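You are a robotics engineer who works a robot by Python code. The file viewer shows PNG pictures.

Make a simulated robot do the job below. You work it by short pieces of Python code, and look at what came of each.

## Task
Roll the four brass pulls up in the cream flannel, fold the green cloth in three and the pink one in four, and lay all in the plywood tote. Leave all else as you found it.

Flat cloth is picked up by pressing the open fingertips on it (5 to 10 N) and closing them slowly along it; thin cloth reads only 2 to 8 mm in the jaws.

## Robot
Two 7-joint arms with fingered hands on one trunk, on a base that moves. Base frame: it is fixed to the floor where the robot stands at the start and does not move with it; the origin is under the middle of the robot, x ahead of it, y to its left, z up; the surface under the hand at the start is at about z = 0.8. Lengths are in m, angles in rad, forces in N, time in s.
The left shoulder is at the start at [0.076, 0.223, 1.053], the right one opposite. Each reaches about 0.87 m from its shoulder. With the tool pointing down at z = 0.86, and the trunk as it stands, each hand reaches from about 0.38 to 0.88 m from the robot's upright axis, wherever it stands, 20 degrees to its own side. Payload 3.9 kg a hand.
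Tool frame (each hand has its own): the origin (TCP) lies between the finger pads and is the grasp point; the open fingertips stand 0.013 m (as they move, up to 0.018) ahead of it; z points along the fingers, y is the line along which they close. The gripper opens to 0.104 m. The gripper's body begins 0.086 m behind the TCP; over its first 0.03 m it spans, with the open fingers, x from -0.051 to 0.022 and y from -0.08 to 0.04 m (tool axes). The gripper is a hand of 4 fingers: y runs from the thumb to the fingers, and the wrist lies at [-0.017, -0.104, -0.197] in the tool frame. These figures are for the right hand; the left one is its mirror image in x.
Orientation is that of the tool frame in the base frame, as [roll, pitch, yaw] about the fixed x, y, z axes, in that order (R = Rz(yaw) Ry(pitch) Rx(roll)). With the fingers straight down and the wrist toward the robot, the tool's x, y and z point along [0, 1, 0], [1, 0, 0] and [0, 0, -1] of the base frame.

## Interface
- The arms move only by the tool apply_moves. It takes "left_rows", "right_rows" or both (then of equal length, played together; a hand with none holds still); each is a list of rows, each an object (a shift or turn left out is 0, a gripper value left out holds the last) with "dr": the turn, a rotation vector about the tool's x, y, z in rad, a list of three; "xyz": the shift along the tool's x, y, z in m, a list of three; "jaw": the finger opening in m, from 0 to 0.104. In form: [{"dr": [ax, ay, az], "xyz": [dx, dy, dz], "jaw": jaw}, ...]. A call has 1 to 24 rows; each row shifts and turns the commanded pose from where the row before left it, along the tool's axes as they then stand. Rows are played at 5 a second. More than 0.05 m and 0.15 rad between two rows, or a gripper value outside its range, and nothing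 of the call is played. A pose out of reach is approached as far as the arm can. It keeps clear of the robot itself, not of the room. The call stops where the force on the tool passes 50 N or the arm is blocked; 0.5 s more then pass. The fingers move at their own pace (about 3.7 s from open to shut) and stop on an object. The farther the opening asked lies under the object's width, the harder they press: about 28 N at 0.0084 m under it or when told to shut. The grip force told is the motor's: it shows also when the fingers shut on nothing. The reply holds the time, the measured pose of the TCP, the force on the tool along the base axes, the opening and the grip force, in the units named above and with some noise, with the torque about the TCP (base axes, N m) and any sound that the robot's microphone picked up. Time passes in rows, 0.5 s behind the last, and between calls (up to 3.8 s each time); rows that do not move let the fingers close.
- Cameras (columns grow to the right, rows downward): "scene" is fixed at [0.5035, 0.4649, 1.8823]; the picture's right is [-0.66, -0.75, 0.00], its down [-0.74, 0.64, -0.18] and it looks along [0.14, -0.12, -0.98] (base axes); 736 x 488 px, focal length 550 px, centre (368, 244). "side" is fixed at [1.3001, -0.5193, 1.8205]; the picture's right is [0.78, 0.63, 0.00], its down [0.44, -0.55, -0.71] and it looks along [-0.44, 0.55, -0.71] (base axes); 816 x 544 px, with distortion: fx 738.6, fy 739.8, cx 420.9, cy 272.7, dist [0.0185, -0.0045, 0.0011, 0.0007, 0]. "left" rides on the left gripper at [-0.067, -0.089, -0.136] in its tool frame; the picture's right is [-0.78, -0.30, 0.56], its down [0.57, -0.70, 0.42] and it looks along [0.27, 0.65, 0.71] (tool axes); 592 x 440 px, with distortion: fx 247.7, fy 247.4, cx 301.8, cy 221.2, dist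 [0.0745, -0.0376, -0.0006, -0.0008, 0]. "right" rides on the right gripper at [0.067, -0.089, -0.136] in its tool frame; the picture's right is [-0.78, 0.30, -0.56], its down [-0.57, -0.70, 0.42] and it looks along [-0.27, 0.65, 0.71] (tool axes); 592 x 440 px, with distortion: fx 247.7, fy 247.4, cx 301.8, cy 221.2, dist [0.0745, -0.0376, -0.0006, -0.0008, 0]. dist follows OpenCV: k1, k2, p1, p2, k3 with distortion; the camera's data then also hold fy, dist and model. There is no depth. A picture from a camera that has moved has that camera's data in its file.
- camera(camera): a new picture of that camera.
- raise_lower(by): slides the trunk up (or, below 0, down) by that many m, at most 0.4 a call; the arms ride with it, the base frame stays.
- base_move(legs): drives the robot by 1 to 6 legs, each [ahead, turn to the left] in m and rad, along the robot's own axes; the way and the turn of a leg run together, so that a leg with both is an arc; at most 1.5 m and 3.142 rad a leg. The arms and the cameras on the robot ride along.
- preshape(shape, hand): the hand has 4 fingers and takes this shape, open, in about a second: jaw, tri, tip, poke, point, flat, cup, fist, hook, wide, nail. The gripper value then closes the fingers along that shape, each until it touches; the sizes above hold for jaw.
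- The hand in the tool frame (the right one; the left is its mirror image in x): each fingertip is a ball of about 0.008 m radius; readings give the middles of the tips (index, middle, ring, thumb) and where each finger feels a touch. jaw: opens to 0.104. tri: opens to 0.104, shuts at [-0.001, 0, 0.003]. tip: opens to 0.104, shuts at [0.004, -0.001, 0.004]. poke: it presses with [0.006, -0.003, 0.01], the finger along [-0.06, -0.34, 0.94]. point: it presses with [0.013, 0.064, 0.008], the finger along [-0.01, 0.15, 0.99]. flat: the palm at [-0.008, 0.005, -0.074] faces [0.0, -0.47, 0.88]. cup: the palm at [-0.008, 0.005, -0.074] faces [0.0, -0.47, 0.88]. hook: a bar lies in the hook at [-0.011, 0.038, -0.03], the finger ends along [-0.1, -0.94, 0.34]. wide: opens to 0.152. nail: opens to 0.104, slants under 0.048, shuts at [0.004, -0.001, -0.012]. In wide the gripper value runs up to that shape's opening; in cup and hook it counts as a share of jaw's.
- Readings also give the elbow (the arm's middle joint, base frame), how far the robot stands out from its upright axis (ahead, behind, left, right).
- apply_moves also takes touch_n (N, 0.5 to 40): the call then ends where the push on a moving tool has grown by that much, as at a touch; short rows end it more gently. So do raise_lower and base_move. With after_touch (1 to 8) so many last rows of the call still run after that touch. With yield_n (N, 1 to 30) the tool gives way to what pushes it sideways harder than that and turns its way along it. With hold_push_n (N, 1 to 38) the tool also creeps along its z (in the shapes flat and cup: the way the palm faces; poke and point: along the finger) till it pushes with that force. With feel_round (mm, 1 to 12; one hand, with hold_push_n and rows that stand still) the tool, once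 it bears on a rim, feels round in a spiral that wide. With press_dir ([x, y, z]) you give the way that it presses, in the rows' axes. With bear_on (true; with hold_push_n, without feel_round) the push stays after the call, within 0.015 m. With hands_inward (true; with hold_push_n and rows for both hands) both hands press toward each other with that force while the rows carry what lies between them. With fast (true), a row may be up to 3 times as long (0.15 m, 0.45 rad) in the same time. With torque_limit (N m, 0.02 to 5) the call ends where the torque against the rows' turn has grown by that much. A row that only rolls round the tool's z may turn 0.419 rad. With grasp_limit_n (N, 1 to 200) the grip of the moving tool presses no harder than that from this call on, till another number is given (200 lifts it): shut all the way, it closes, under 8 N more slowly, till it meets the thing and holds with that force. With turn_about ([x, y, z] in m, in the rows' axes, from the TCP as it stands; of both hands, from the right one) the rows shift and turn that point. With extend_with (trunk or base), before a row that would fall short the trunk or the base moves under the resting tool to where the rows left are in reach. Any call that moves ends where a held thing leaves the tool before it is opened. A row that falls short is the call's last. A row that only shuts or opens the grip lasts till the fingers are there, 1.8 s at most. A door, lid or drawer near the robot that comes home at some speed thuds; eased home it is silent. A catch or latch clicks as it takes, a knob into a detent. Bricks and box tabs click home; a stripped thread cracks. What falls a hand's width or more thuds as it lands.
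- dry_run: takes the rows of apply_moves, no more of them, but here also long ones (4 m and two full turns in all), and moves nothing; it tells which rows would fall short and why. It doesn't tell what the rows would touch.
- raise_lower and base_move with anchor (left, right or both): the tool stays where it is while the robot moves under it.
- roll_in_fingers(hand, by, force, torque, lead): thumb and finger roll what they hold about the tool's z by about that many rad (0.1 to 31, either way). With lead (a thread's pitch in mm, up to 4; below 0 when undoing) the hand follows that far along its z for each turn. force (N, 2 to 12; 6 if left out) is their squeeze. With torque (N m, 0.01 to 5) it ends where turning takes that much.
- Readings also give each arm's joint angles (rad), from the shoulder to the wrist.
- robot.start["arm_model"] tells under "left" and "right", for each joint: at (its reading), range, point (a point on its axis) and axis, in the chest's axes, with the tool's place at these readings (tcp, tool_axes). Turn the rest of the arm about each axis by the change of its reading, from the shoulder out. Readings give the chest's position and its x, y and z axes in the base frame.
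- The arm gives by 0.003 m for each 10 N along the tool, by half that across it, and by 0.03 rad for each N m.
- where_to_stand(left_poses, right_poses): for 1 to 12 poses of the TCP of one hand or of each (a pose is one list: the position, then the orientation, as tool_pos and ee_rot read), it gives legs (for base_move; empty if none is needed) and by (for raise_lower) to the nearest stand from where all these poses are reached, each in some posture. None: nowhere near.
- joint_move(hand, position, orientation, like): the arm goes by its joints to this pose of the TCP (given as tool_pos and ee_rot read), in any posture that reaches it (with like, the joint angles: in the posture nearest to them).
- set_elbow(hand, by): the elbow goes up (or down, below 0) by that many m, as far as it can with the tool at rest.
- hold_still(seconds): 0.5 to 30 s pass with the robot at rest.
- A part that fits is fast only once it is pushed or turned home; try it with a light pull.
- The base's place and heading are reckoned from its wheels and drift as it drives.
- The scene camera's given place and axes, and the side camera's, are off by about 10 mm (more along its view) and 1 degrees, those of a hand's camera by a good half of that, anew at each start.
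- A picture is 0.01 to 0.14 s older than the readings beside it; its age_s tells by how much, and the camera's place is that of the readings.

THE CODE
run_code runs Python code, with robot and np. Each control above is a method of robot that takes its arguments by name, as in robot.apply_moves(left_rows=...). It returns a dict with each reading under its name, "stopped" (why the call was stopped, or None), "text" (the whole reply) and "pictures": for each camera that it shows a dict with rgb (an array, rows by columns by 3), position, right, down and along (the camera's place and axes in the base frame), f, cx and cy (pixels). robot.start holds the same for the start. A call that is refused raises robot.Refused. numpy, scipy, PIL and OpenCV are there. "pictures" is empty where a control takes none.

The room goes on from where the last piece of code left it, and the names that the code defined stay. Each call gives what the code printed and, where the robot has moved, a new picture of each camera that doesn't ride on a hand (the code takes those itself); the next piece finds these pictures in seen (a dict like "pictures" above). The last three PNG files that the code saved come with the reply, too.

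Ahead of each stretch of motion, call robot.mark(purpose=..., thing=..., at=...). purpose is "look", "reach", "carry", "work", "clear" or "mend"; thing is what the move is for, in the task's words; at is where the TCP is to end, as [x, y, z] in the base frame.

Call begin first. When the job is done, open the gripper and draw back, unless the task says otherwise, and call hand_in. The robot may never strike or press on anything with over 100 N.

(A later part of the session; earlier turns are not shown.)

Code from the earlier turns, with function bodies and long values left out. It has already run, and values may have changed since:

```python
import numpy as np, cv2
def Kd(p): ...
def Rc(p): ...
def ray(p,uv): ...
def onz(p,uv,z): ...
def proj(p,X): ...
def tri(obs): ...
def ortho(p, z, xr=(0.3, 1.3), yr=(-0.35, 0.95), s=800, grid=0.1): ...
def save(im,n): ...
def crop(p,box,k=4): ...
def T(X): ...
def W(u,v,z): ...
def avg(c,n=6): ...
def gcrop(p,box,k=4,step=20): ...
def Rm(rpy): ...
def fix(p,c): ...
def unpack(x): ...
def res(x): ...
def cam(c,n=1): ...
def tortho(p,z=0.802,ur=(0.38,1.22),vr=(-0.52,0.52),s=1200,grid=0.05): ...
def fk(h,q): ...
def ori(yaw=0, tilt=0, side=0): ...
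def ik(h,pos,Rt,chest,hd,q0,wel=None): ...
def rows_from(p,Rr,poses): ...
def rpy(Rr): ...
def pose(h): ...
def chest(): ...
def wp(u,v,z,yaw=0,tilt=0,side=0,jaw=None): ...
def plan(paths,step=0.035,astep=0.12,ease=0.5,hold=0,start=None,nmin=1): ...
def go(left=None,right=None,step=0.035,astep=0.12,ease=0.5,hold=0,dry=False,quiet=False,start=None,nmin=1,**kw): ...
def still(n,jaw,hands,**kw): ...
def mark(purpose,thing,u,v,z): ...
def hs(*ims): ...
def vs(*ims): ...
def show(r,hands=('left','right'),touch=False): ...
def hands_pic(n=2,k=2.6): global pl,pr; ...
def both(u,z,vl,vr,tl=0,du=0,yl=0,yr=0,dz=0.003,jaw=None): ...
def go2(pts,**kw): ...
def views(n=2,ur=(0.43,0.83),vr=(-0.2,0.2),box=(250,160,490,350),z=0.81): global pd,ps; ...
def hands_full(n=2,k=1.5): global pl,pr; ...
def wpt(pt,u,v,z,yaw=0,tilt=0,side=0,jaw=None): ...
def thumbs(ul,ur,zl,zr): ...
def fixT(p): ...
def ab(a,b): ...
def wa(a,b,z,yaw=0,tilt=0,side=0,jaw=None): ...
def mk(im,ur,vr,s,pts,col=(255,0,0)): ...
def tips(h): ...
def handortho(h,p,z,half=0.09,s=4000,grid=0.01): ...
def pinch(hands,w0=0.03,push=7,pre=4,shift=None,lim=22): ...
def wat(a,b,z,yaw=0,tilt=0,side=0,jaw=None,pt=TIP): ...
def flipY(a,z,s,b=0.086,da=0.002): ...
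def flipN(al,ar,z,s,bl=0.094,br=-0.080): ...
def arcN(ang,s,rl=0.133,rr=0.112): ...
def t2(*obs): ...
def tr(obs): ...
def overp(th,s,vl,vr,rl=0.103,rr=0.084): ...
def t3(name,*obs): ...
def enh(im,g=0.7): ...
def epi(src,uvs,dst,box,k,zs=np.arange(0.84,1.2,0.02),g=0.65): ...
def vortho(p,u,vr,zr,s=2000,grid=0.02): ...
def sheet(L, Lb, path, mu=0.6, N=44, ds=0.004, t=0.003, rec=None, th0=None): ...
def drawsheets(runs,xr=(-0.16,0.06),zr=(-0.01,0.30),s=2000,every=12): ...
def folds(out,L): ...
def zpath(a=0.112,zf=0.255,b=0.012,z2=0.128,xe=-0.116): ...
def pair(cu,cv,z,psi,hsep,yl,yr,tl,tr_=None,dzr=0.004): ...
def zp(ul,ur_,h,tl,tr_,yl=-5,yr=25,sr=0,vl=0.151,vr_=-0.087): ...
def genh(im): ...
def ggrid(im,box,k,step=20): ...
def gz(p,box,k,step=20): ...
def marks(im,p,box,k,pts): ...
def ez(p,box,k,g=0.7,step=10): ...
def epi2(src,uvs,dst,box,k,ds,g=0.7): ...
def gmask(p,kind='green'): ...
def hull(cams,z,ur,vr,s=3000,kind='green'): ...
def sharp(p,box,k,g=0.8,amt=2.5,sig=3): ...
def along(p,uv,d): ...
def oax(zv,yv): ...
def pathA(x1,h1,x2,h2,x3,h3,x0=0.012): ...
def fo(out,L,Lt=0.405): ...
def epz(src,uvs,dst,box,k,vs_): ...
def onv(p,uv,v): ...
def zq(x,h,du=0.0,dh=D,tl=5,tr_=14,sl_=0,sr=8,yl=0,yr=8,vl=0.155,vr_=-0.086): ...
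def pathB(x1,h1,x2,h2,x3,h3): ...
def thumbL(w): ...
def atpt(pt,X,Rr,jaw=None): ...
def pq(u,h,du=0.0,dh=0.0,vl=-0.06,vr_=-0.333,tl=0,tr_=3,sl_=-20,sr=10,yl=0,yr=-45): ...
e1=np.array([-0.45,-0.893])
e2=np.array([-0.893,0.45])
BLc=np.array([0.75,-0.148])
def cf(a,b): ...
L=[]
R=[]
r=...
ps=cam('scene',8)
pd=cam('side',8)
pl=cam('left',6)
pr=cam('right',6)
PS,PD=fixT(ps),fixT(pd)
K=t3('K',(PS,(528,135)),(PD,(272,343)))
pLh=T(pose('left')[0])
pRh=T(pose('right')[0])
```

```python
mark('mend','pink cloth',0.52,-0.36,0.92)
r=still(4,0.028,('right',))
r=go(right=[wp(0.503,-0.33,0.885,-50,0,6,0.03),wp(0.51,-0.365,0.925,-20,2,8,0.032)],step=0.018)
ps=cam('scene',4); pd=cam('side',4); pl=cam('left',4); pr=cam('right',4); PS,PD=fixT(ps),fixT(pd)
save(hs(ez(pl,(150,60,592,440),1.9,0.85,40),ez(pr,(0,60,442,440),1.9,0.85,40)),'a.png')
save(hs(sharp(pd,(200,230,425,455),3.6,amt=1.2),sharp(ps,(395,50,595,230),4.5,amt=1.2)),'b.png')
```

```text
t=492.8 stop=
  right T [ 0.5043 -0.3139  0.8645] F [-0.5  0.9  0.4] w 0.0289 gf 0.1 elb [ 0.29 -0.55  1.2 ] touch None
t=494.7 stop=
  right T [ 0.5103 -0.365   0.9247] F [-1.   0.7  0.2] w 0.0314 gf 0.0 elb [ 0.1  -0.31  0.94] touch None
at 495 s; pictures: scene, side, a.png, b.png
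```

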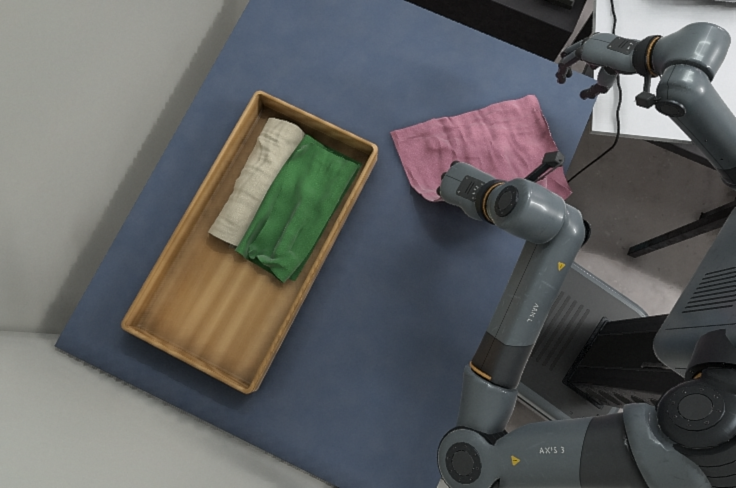

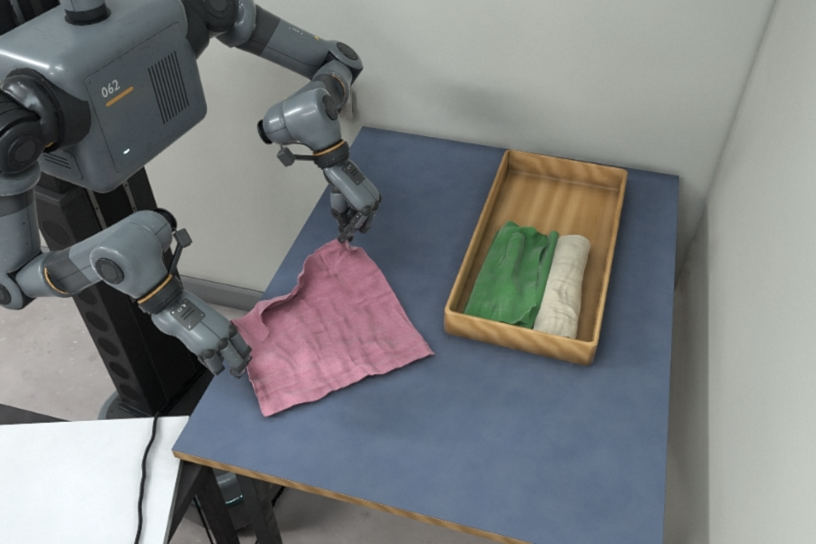

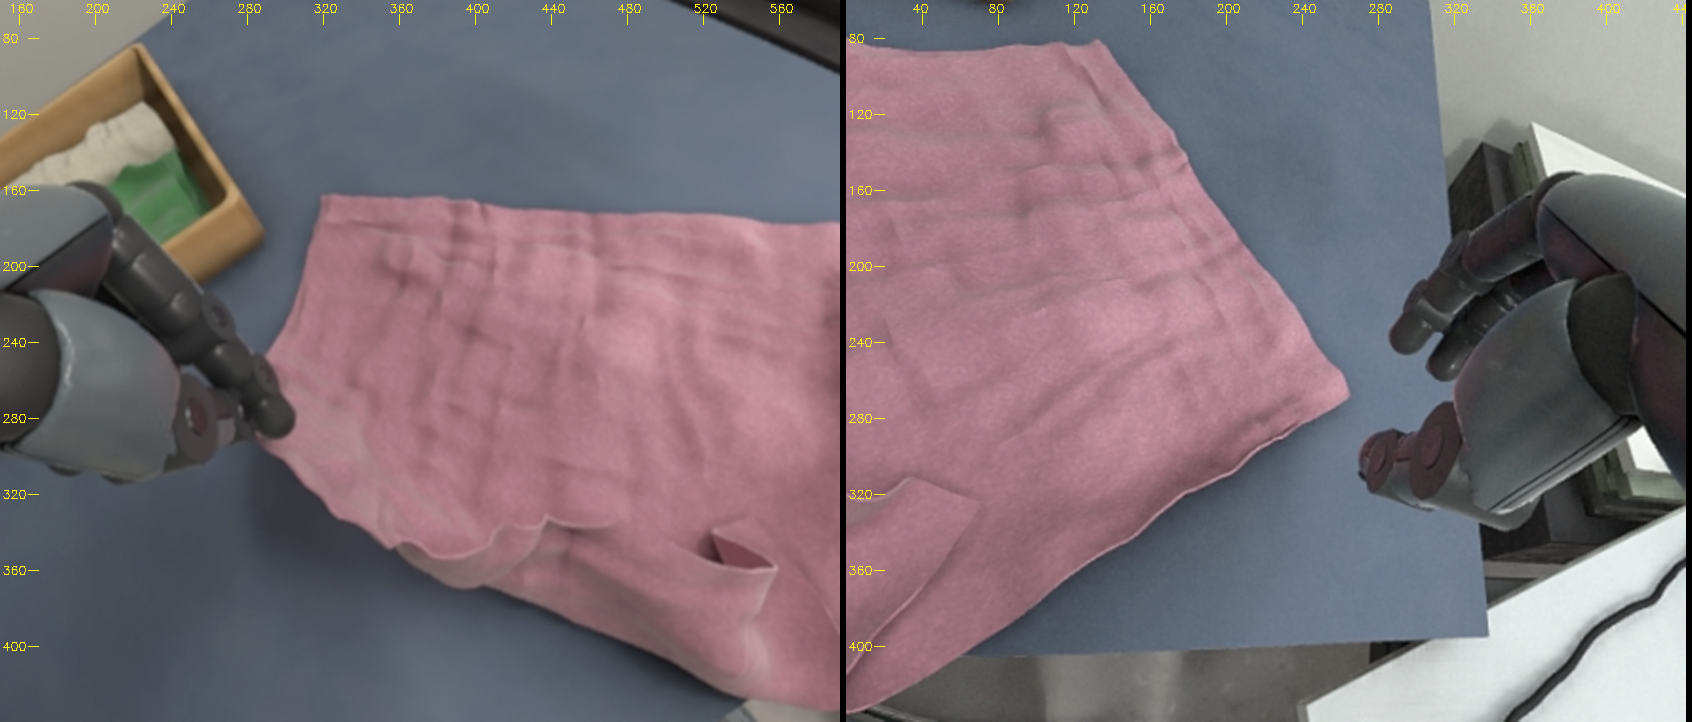

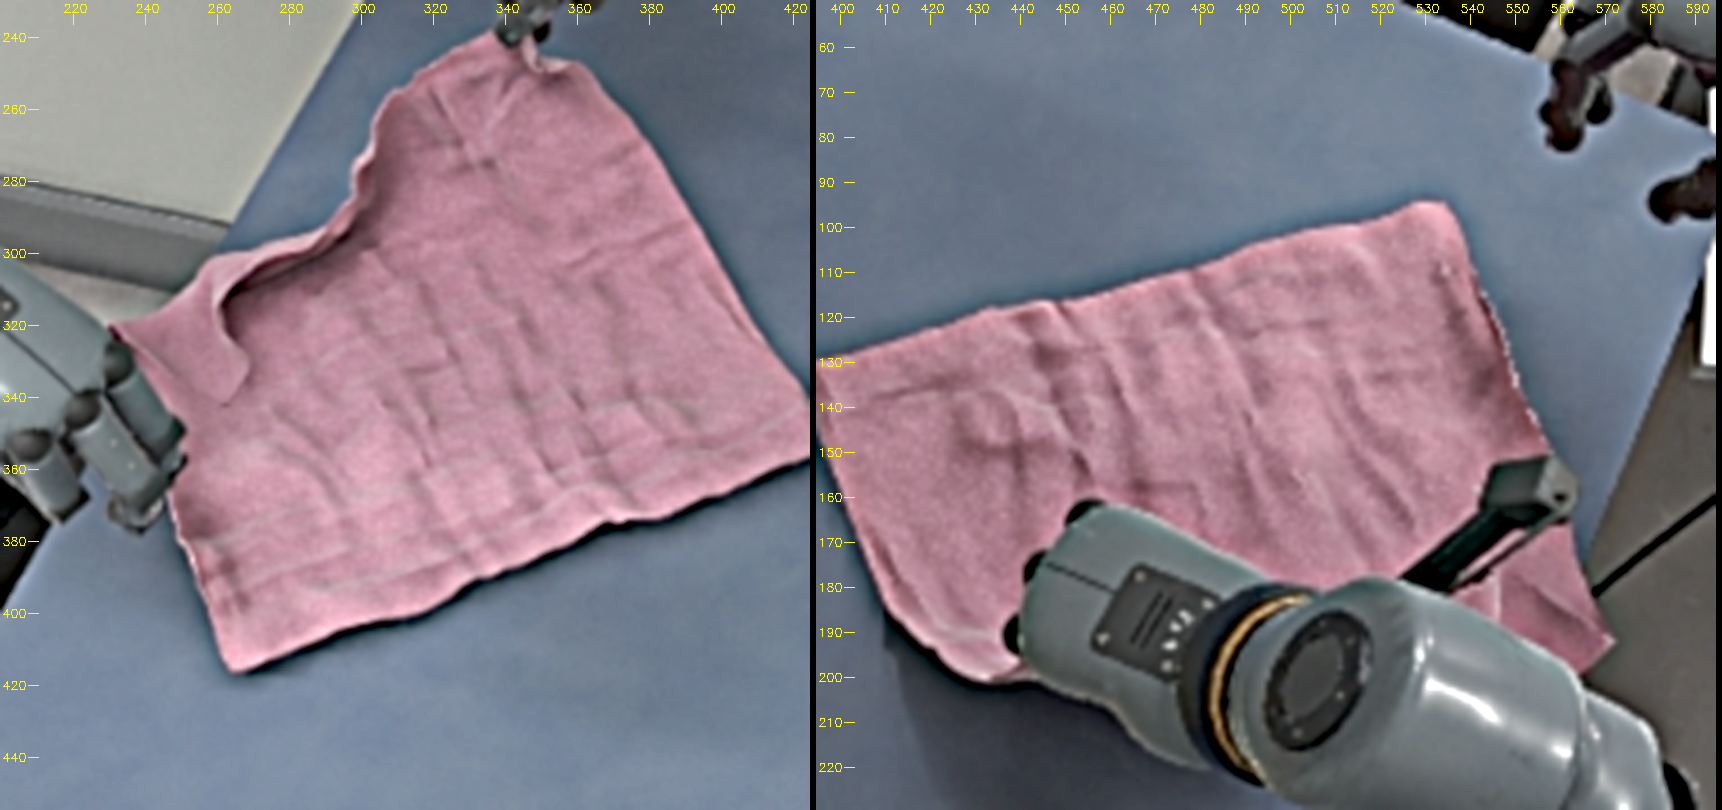

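```python
ps=cam('scene',8); pd=cam('side',8); pl=cam('left',8); pr=cam('right',8); PS,PD=fixT(ps),fixT(pd)
save(hs(sharp(pl,(470,310,592,440),5.5,amt=1.5,g=1.0),sharp(pr,(0,290,130,440),4.77,amt=1.5,g=1.0)),'a.png')
save(hs(sharp(pd,(220,280,310,360),8.5,amt=1.5,g=0.9),sharp(ps,(520,150,590,220),9.7,amt=1.5,g=0.9)),'b.png')
t3('c1',(pr,(70,323)),(PD,(262,341)))
t3('c1',(pl,(558,358)),(PD,(262,341)))
t3('c1',(pl,(540,333)),(PD,(262,341)))
t3('c1',(pl,(540,333)),(pr,(70,323)))
t3('c2',(pl,(523,338)),(pr,(33,311)))
t3('c2',(pl,(523,338)),(PD,(269,331)))
t3('fold end',(PS,(572,192)),(PD,(230,320)))
for n,a,b in [('BL',(390,131),(435,354)),('BR',(534,94),(263,417))]: t3(n,(PS,a),(PD,b))
```

```text
c1 [ 0.4905 -0.2347  0.8049] [0.001 0.001]
c1 [ 0.4734 -0.2241  0.7913] [0.01 0.01]
c1 [ 0.4866 -0.2289  0.7981] [0.0009 0.0009]
c1 [ 0.4885 -0.2317  0.7964] [0.0035 0.0035]
c2 [ 0.4928 -0.2121  0.8108] [0.002 0.002]
c2 [ 0.4925 -0.2112  0.808 ] [0.002 0.002]
fold end [ 0.419  -0.2135  0.8172] [0.0012 0.0012]
BL [ 0.7967 -0.1784  0.8078] [0. 0.]
BR [ 0.5621 -0.3812  0.8053] [0.0011 0.0011]
at 495 s; pictures: a.png, b.png
```

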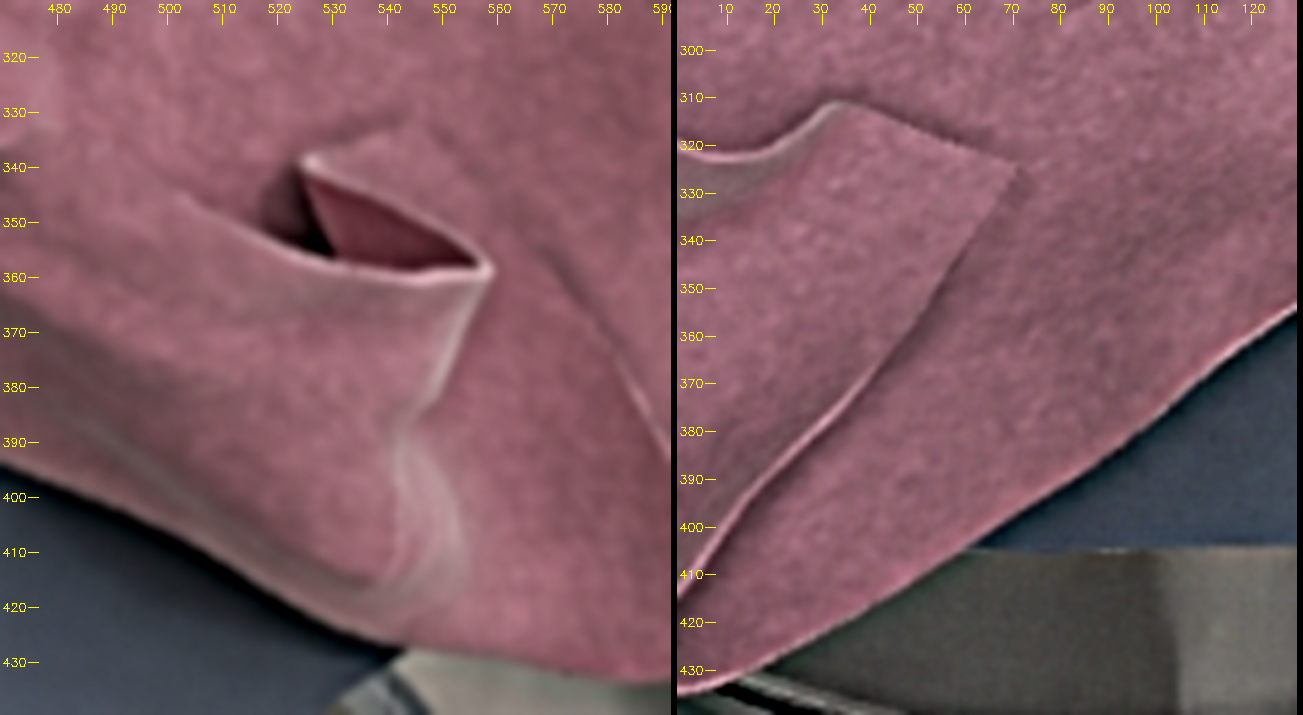

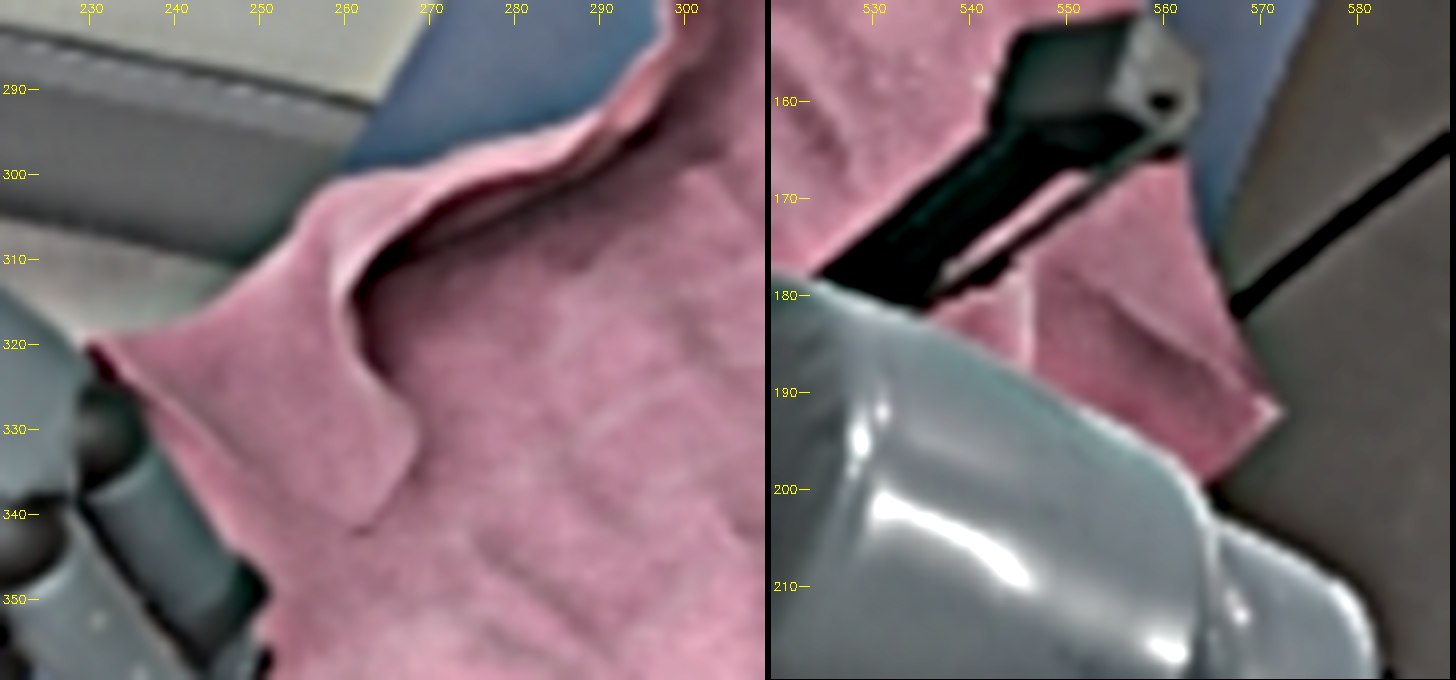

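```python
L=[wp(0.62,-0.09,1.05,-16,-4,-18),wp(0.655,-0.095,1.16,-28,0,-22),wp(0.68,-0.09,1.255,-40,3,-22)]
R=[wp(0.55,-0.375,0.96,-14,3,20,0.032),wp(0.60,-0.36,0.99,-7,5,38,0.034),wp(0.645,-0.31,1.005,0,6,55,0.034)]
r=go(left=L,right=R,dry=True)
if 'every row' in r['text']:
    mark('mend','pink cloth',0.68,-0.09,1.255)
    r=go(left=L,right=R,step=0.025)
```

```text
DRY 11 rows: every row is in reach
left fingertips at the last pose, as now bent (base frame): [[0.652, 0.178, 1.257], [0.667, 0.212, 1.304], [0.67, 0.232, 1.303], [0.664, 0.185, 1.252]]
right fingertips at the last pose, as now bent (base frame): [[0.733, -0.02, 1.012], [0.739, -0.03, 0.996], [0.731, -0.096, 1.011], [0.691, -0.044, 1.001]]
t=498.2 stop=
  left T [ 0.681  -0.0892  1.2559] F [ 1.7 -0.5 -0.5] w 0.0 gf 11.7 elb [0.53 0.26 1.17] touch None
  right T [ 0.6453 -0.3095  1.0052] F [1.  1.6 0.6] w 0.0333 gf 0.1 elb [ 0.23 -0.36  0.95] touch None
at 498 s; pictures: scene, side
```

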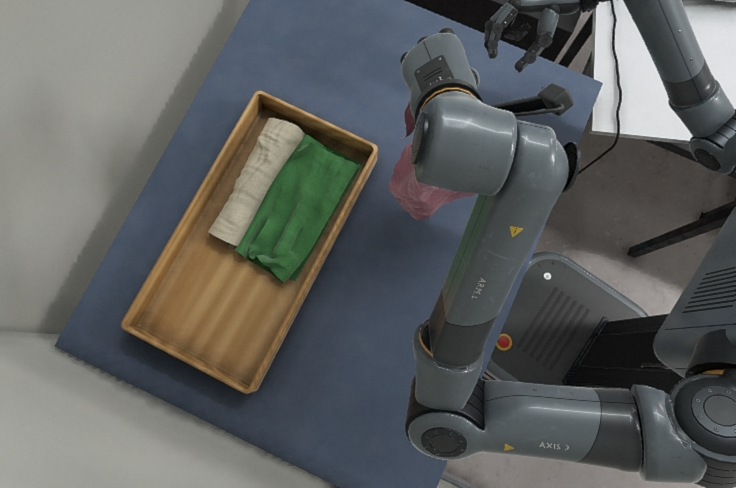

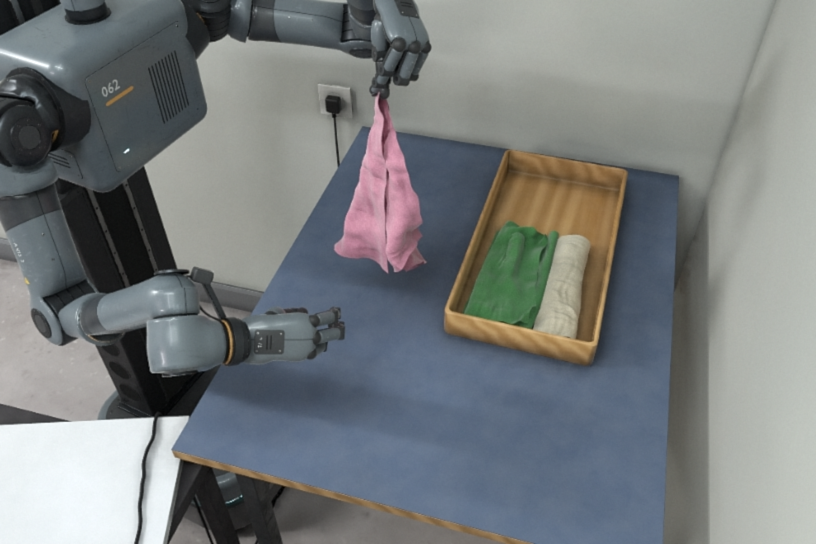

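```python
ps=cam('scene',3); pd=cam('side',4); pl=cam('left',4); pr=cam('right',4); PS,PD=fixT(ps),fixT(pd)
save(hs(sharp(pd,(280,80,460,380),3,amt=1.0),sharp(pr,(0,0,400,440),2.045,amt=1.0)),'a.png')
save(hs(ez(ps,(380,30,600,250),3.2,0.8,20),ez(pl,(200,180,560,440),2.7,0.8,20)),'b.png')
```

```text
at 501 s; pictures: a.png, b.png
```

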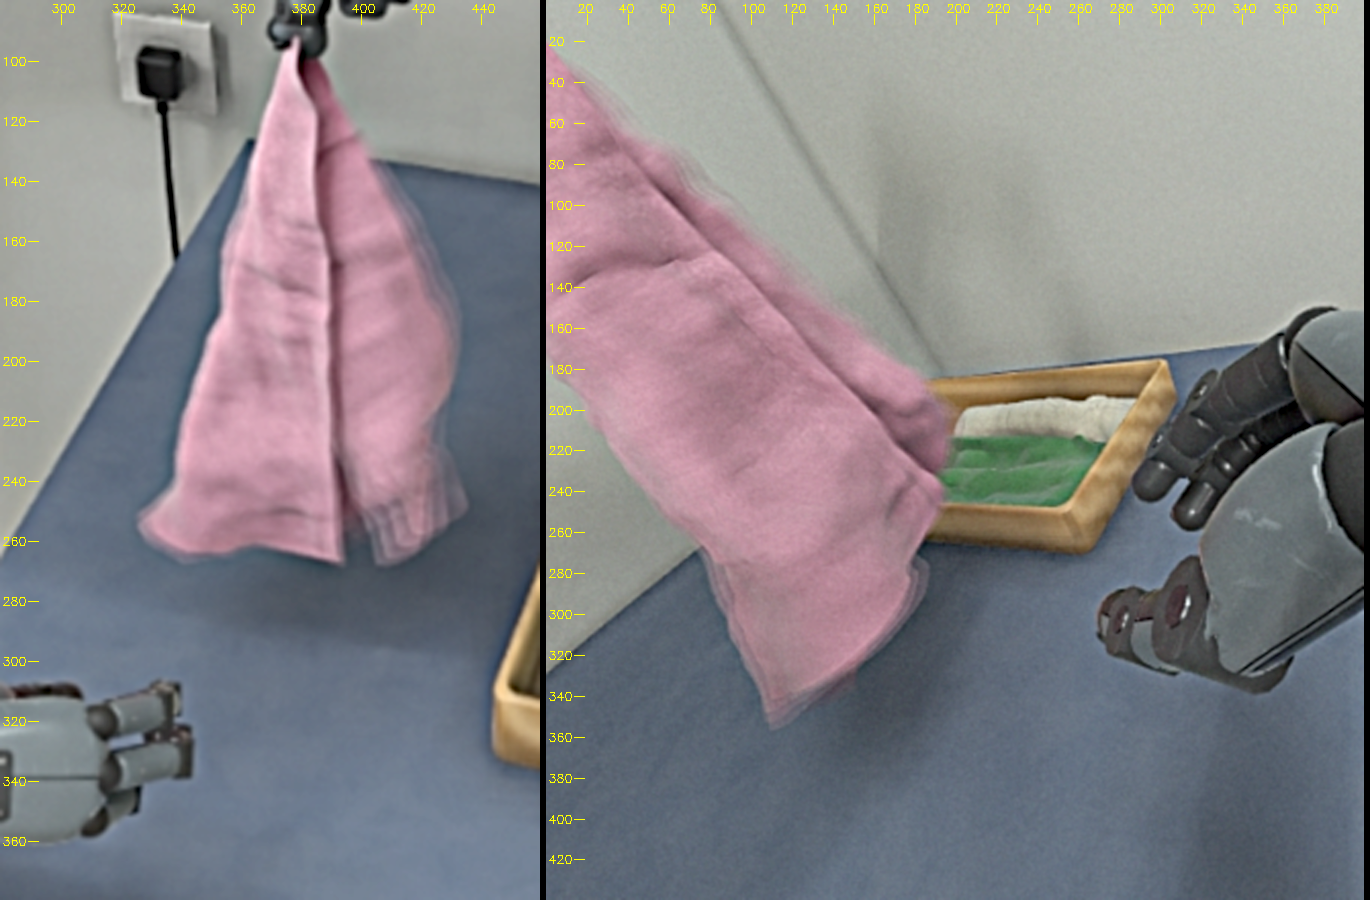

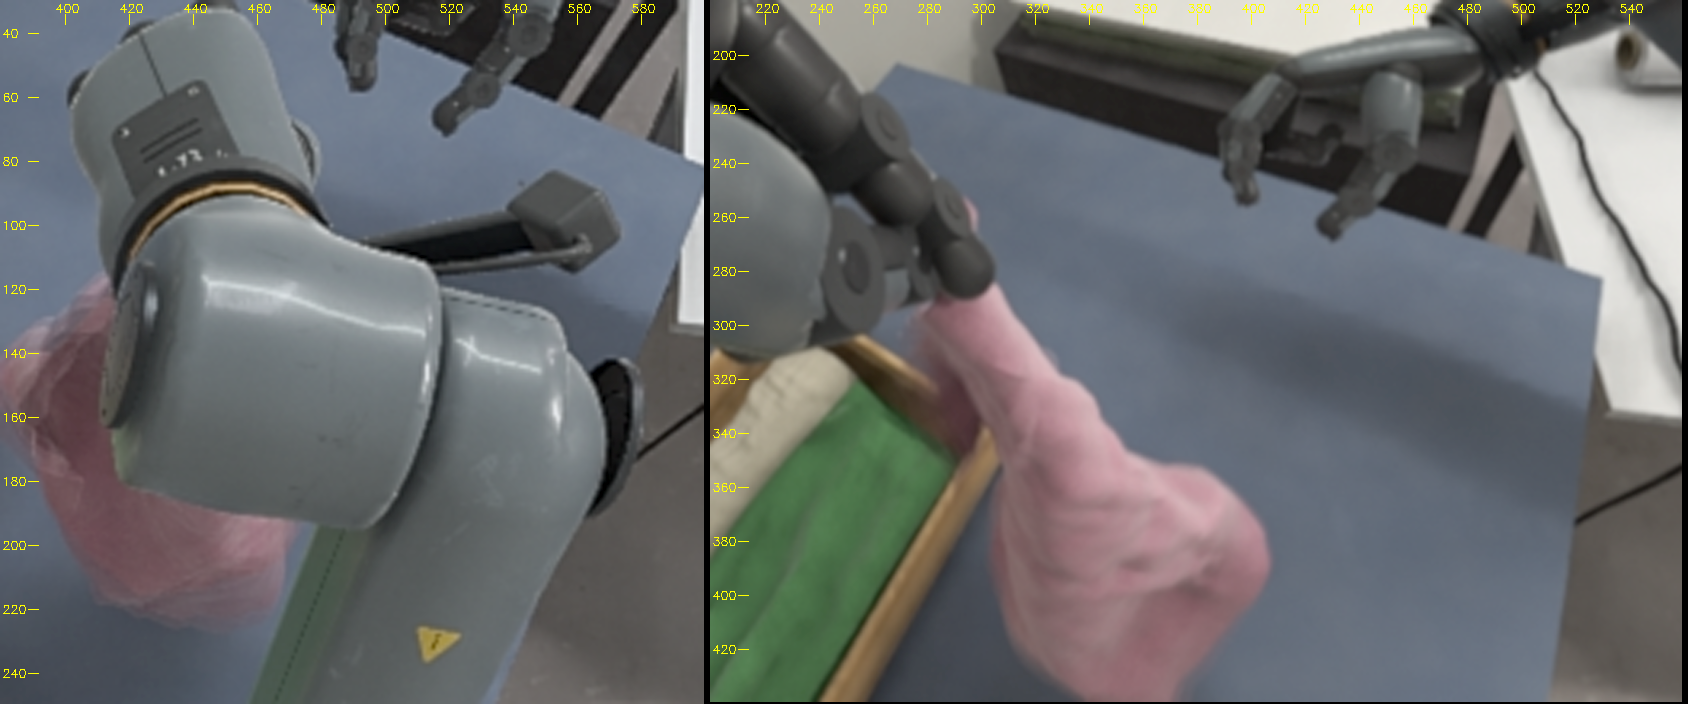

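```python
a=cam('side',1); b=cam('side',1); print(np.abs(a['rgb'].astype(int)-b['rgb'])[200:280,320:440].mean())
ps=cam('scene',2); pd=cam('side',3); pl=cam('left',3); pr=cam('right',3); PS,PD=fixT(ps),fixT(pd)
save(hs(sharp(pd,(315,170,450,290),6,amt=1.0),sharp(pr,(60,140,240,370),3.13,amt=1.0),ez(pl,(260,230,420,440),3.43,0.8,20)),'a.png')
```

```text
4.220381944444444
at 506 s; pictures: a.png
```

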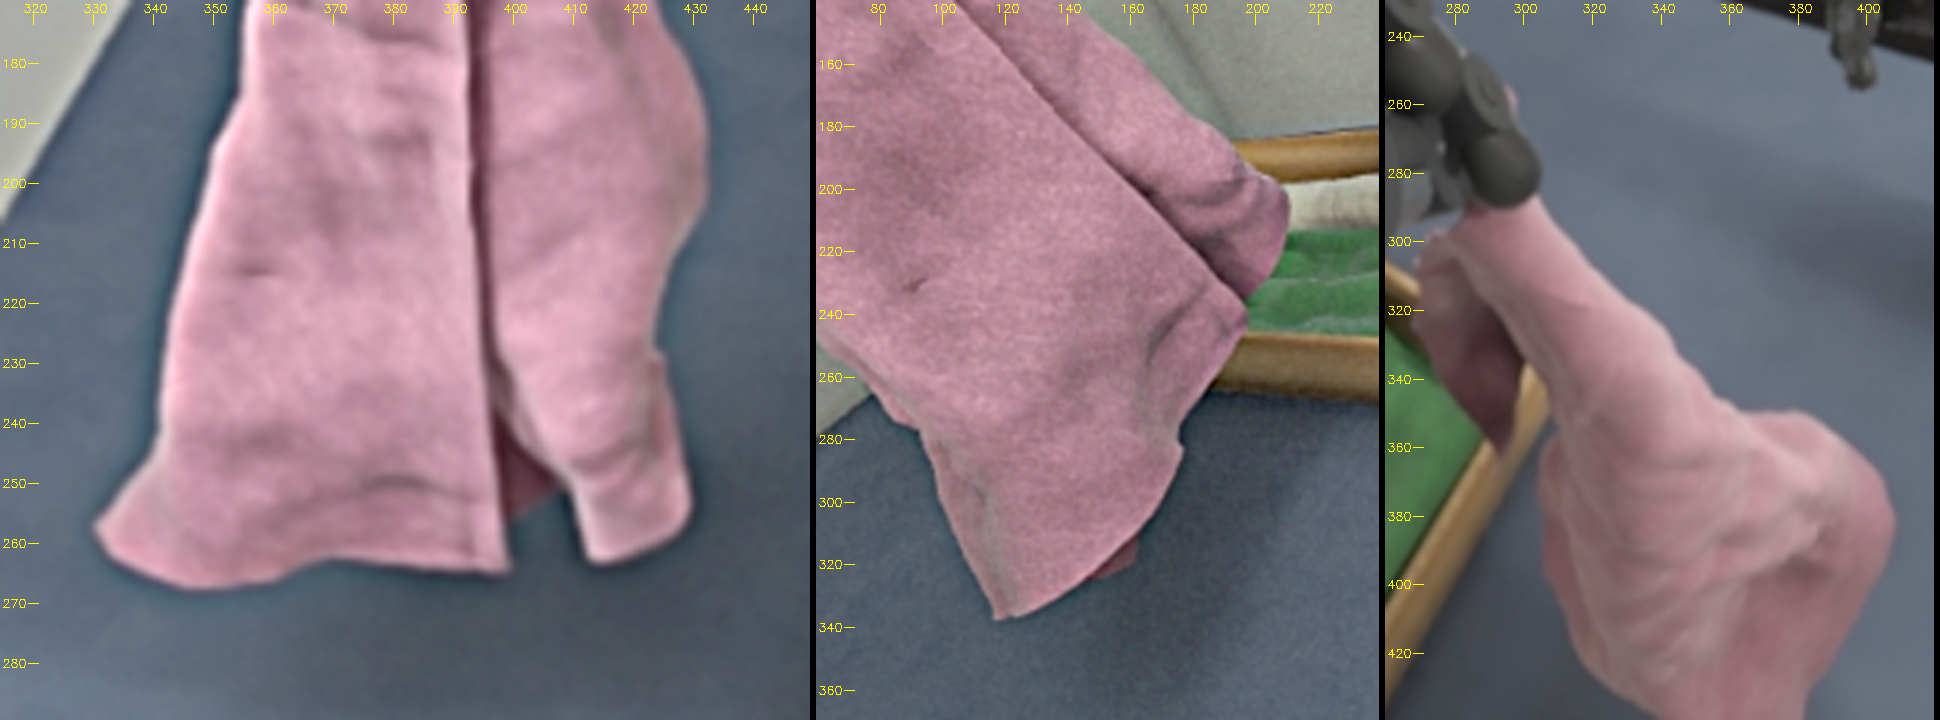

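```python
pd2=cam('side',2); pr2=cam('right',2)
print(np.abs(pd2['rgb'].astype(int)-pd['rgb'])[200:280,320:440].mean())
for n,a,b in [('corner',(399,265),(197,241)),('low',(370,263),(176,281)),('low2',(330,257),(117,337)),('up',(395,230),(165,203)),('up2',(393,195),(125,162)),('other',(413,263),(200,233)),('other2',(429,255),(211,205))]:
    X=t3(n,(PD,a),(pr,b)); print('    ',np.linalg.norm(X-T(pose('left')[0])).round(3))
save(hs(sharp(pd2,(315,170,450,290),6,amt=1.0),sharp(pr2,(60,140,240,370),3.13,amt=1.0)),'a.png')
```

```text
1.8696180555555555
corner [ 0.716  -0.1235  0.9546] [0.0015 0.0015]
     0.305
low [ 0.6633 -0.1222  0.9404] [0.001 0.001]
     0.318
low2 [ 0.592  -0.1288  0.9481] [0.0038 0.0038]
     0.323
up [ 0.7102 -0.1192  1.0214] [0.0038 0.0038]
     0.238
up2 [ 0.7062 -0.1057  1.0777] [0.0083 0.0083]
     0.181
other [ 0.7363 -0.1085  0.9505] [0.0013 0.0013]
     0.311
other2 [ 0.767  -0.1167  0.9784] [0.0034 0.0034]
     0.292
at 506 s; pictures: a.png
```

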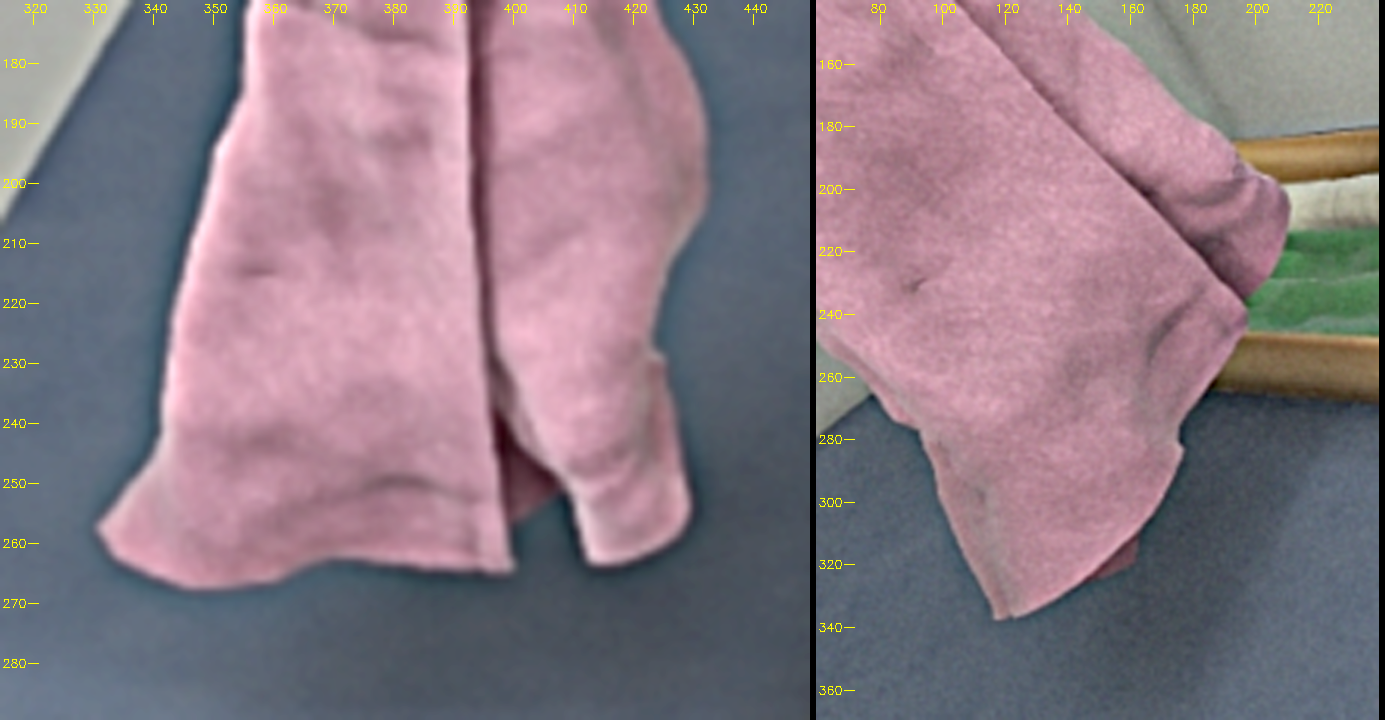

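```python
RG=ori(25,0,112)
L=[wp(0.68,-0.09,1.29,-70,3,-12),wp(0.68,-0.09,1.325,-100,3,0)]
R=[wp(0.665,-0.29,0.995,12,3,84,0.032),(W(0.69,-0.235,0.99),RG,0.03)]
r=go(left=L,right=R,dry=True)
if 'every row' in r['text']:
    mark('reach','pink cloth',0.665,-0.125,1.04)
    r=go(left=L,right=R,step=0.015,astep=0.08)
```

```text
DRY 11 rows: every row is in reach
left fingertips at the last pose, as now bent (base frame): [[0.654, 0.186, 1.324], [0.671, 0.186, 1.381], [0.689, 0.194, 1.388], [0.668, 0.179, 1.323]]
right fingertips at the last pose, as now bent (base frame): [[0.743, 0.068, 0.999], [0.738, 0.073, 0.981], [0.751, 0.018, 0.942], [0.708, 0.033, 0.991]]
t=509.8 stop=
  left T [ 0.6795 -0.0908  1.3242] F [ 0.4  0.  -0.4] w 0.0 gf 12.5 elb [0.55 0.21 1.27] touch None
  right T [ 0.6896 -0.2349  0.9894] F [1.7 2.  0.9] w 0.0281 gf 0.1 elb [ 0.34 -0.36  0.99] touch None
at 510 s; pictures: scene, side
```

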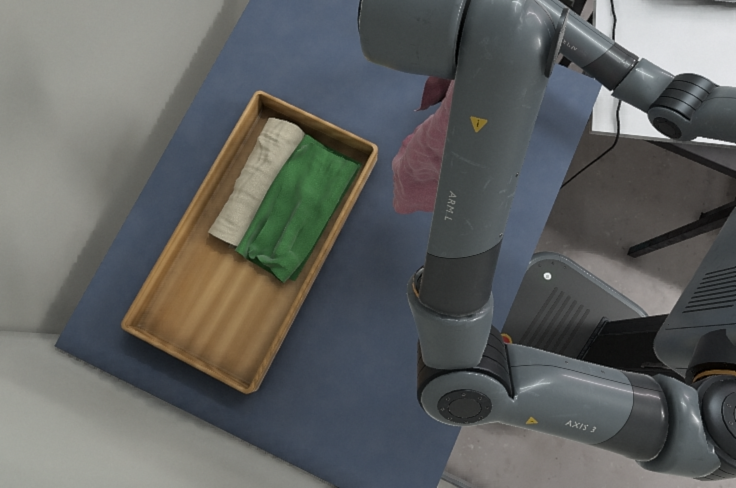

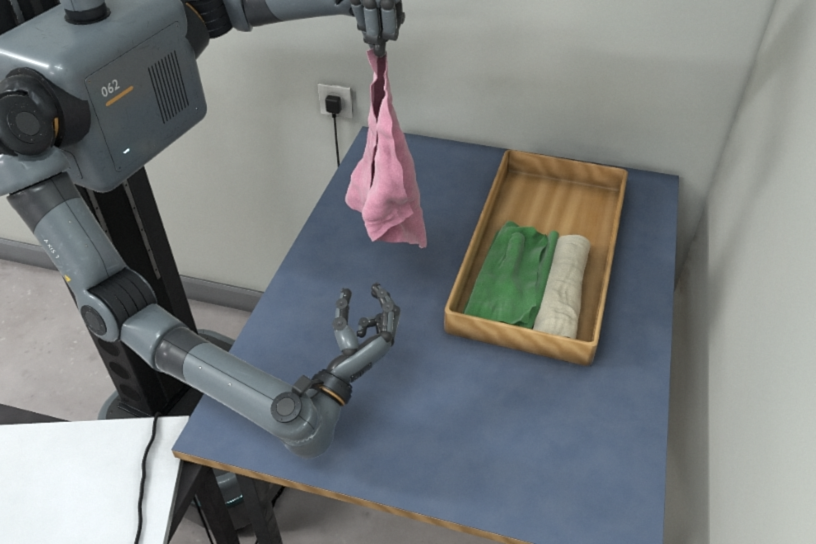

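```python
pd=cam('side',1); pr=cam('right',1)
save(hs(ez(pd,(280,30,460,330),2.5,0.8,20),ez(pr,(0,0,400,440),1.7,0.8,20)),'a.png')
```

```text
at 511 s; pictures: a.png
```

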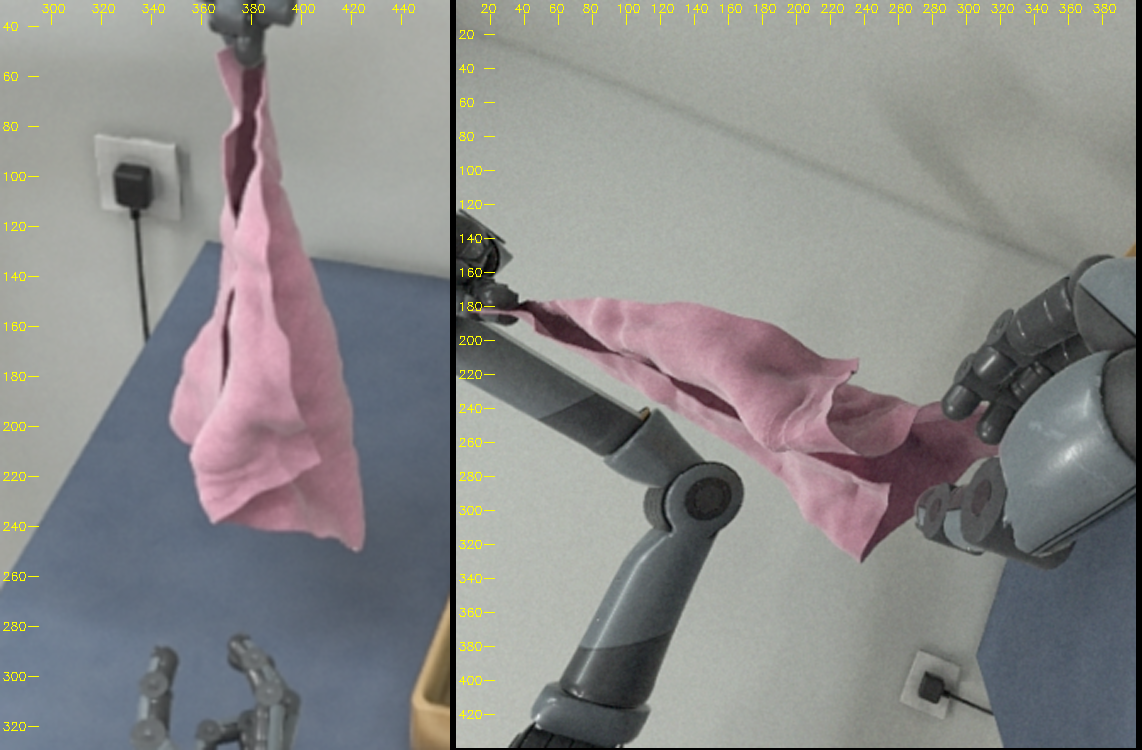

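```python
ps=cam('scene',2); pd=cam('side',3); pl=cam('left',3); pr=cam('right',3); PS,PD=fixT(ps),fixT(pd)
save(hs(sharp(pd,(305,140,440,290),5,amt=1.0),sharp(pr,(100,120,340,370),3,amt=1.0),ez(pl,(260,200,500,440),3.125,0.8,20)),'a.png')
```

```text
at 511 s; pictures: none, as the robot has not moved
```

```python
import inspect
pd=cam('side',4); ps=cam('scene',4); pr=cam('right',4); pl=cam('left',4)
PS=fixT(ps); PD=fixT(pd)
from PIL import Image
save(pd['rgb'],'s1.png'); save(ps['rgb'],'s2.png'); save(hs(enh(pr['rgb']),enh(pl['rgb'])),'s3.png')
```

```text
at 511 s; pictures: s1.png, s2.png, s3.png
```

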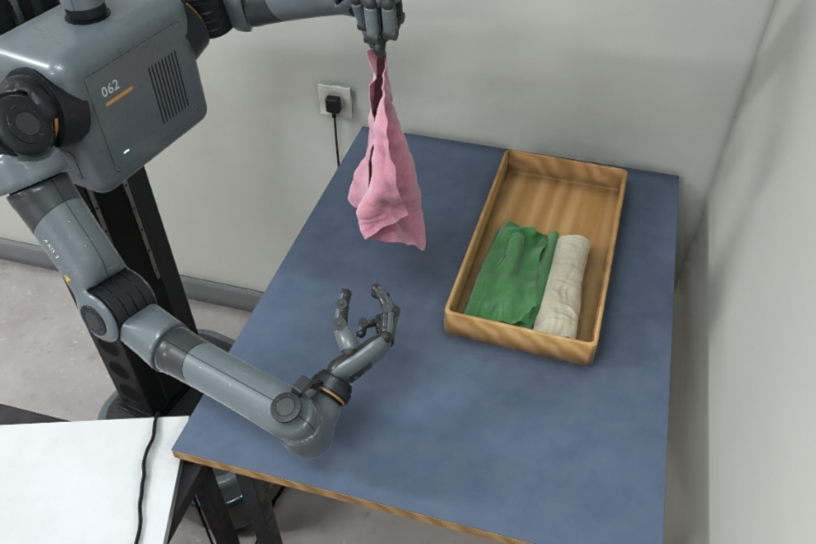

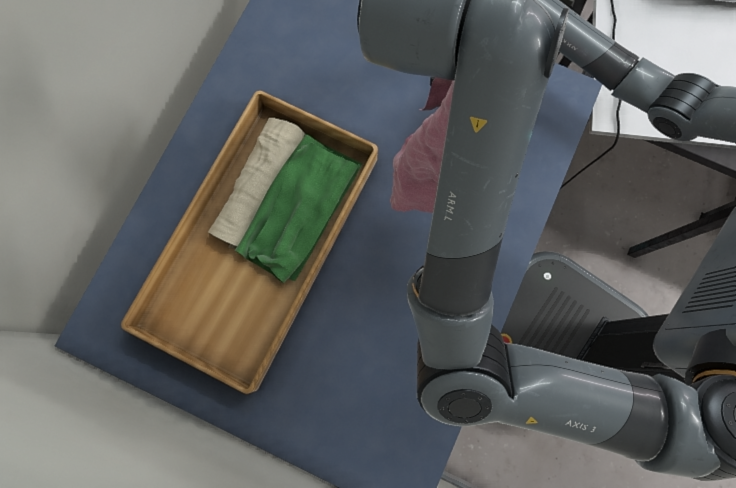

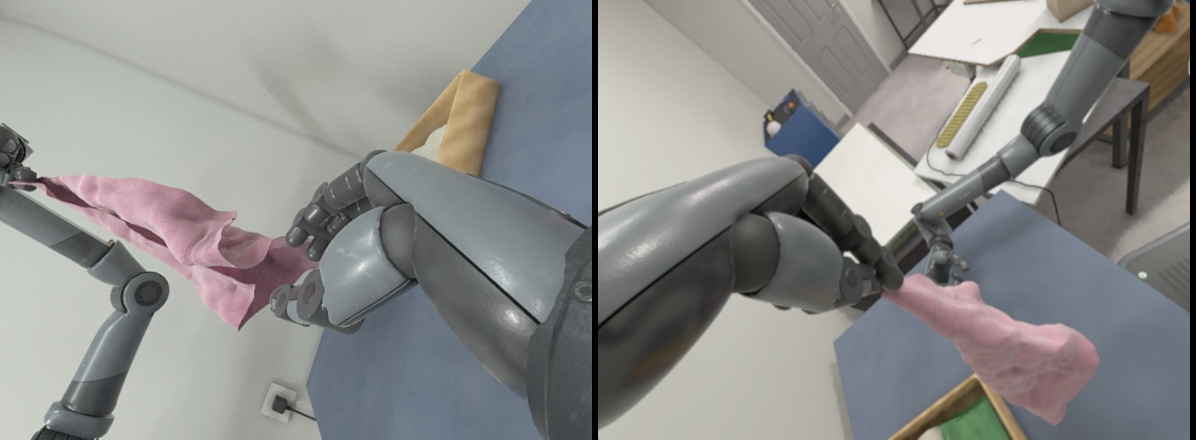

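```python
save(sharp(pd,(335,40,440,260),5),'a.png'); save(sharp(pr,(130,170,340,340),6),'b.png'); save(sharp(pl,(280,250,520,440),5),'c.png')
print(T(pr['position']),T(pl['position']),T(PD['position']))
print(tips('right'),tips('left'))
```

```text
[ 0.6737 -0.4068  0.9944] [0.6241 0.0129 1.4508] [ 0.9976 -0.9765  1.8239]
[[ 0.7108 -0.224   0.9988]
 [ 0.7069 -0.2185  0.9805]
 [ 0.6993 -0.2731  0.9421]
 [ 0.6671 -0.243   0.991 ]] [[ 0.6748 -0.0818  1.3234]
 [ 0.6908 -0.0875  1.3801]
 [ 0.7107 -0.0882  1.3878]
 [ 0.6854 -0.0926  1.3236]]
at 511 s; pictures: a.png, b.png, c.png
```

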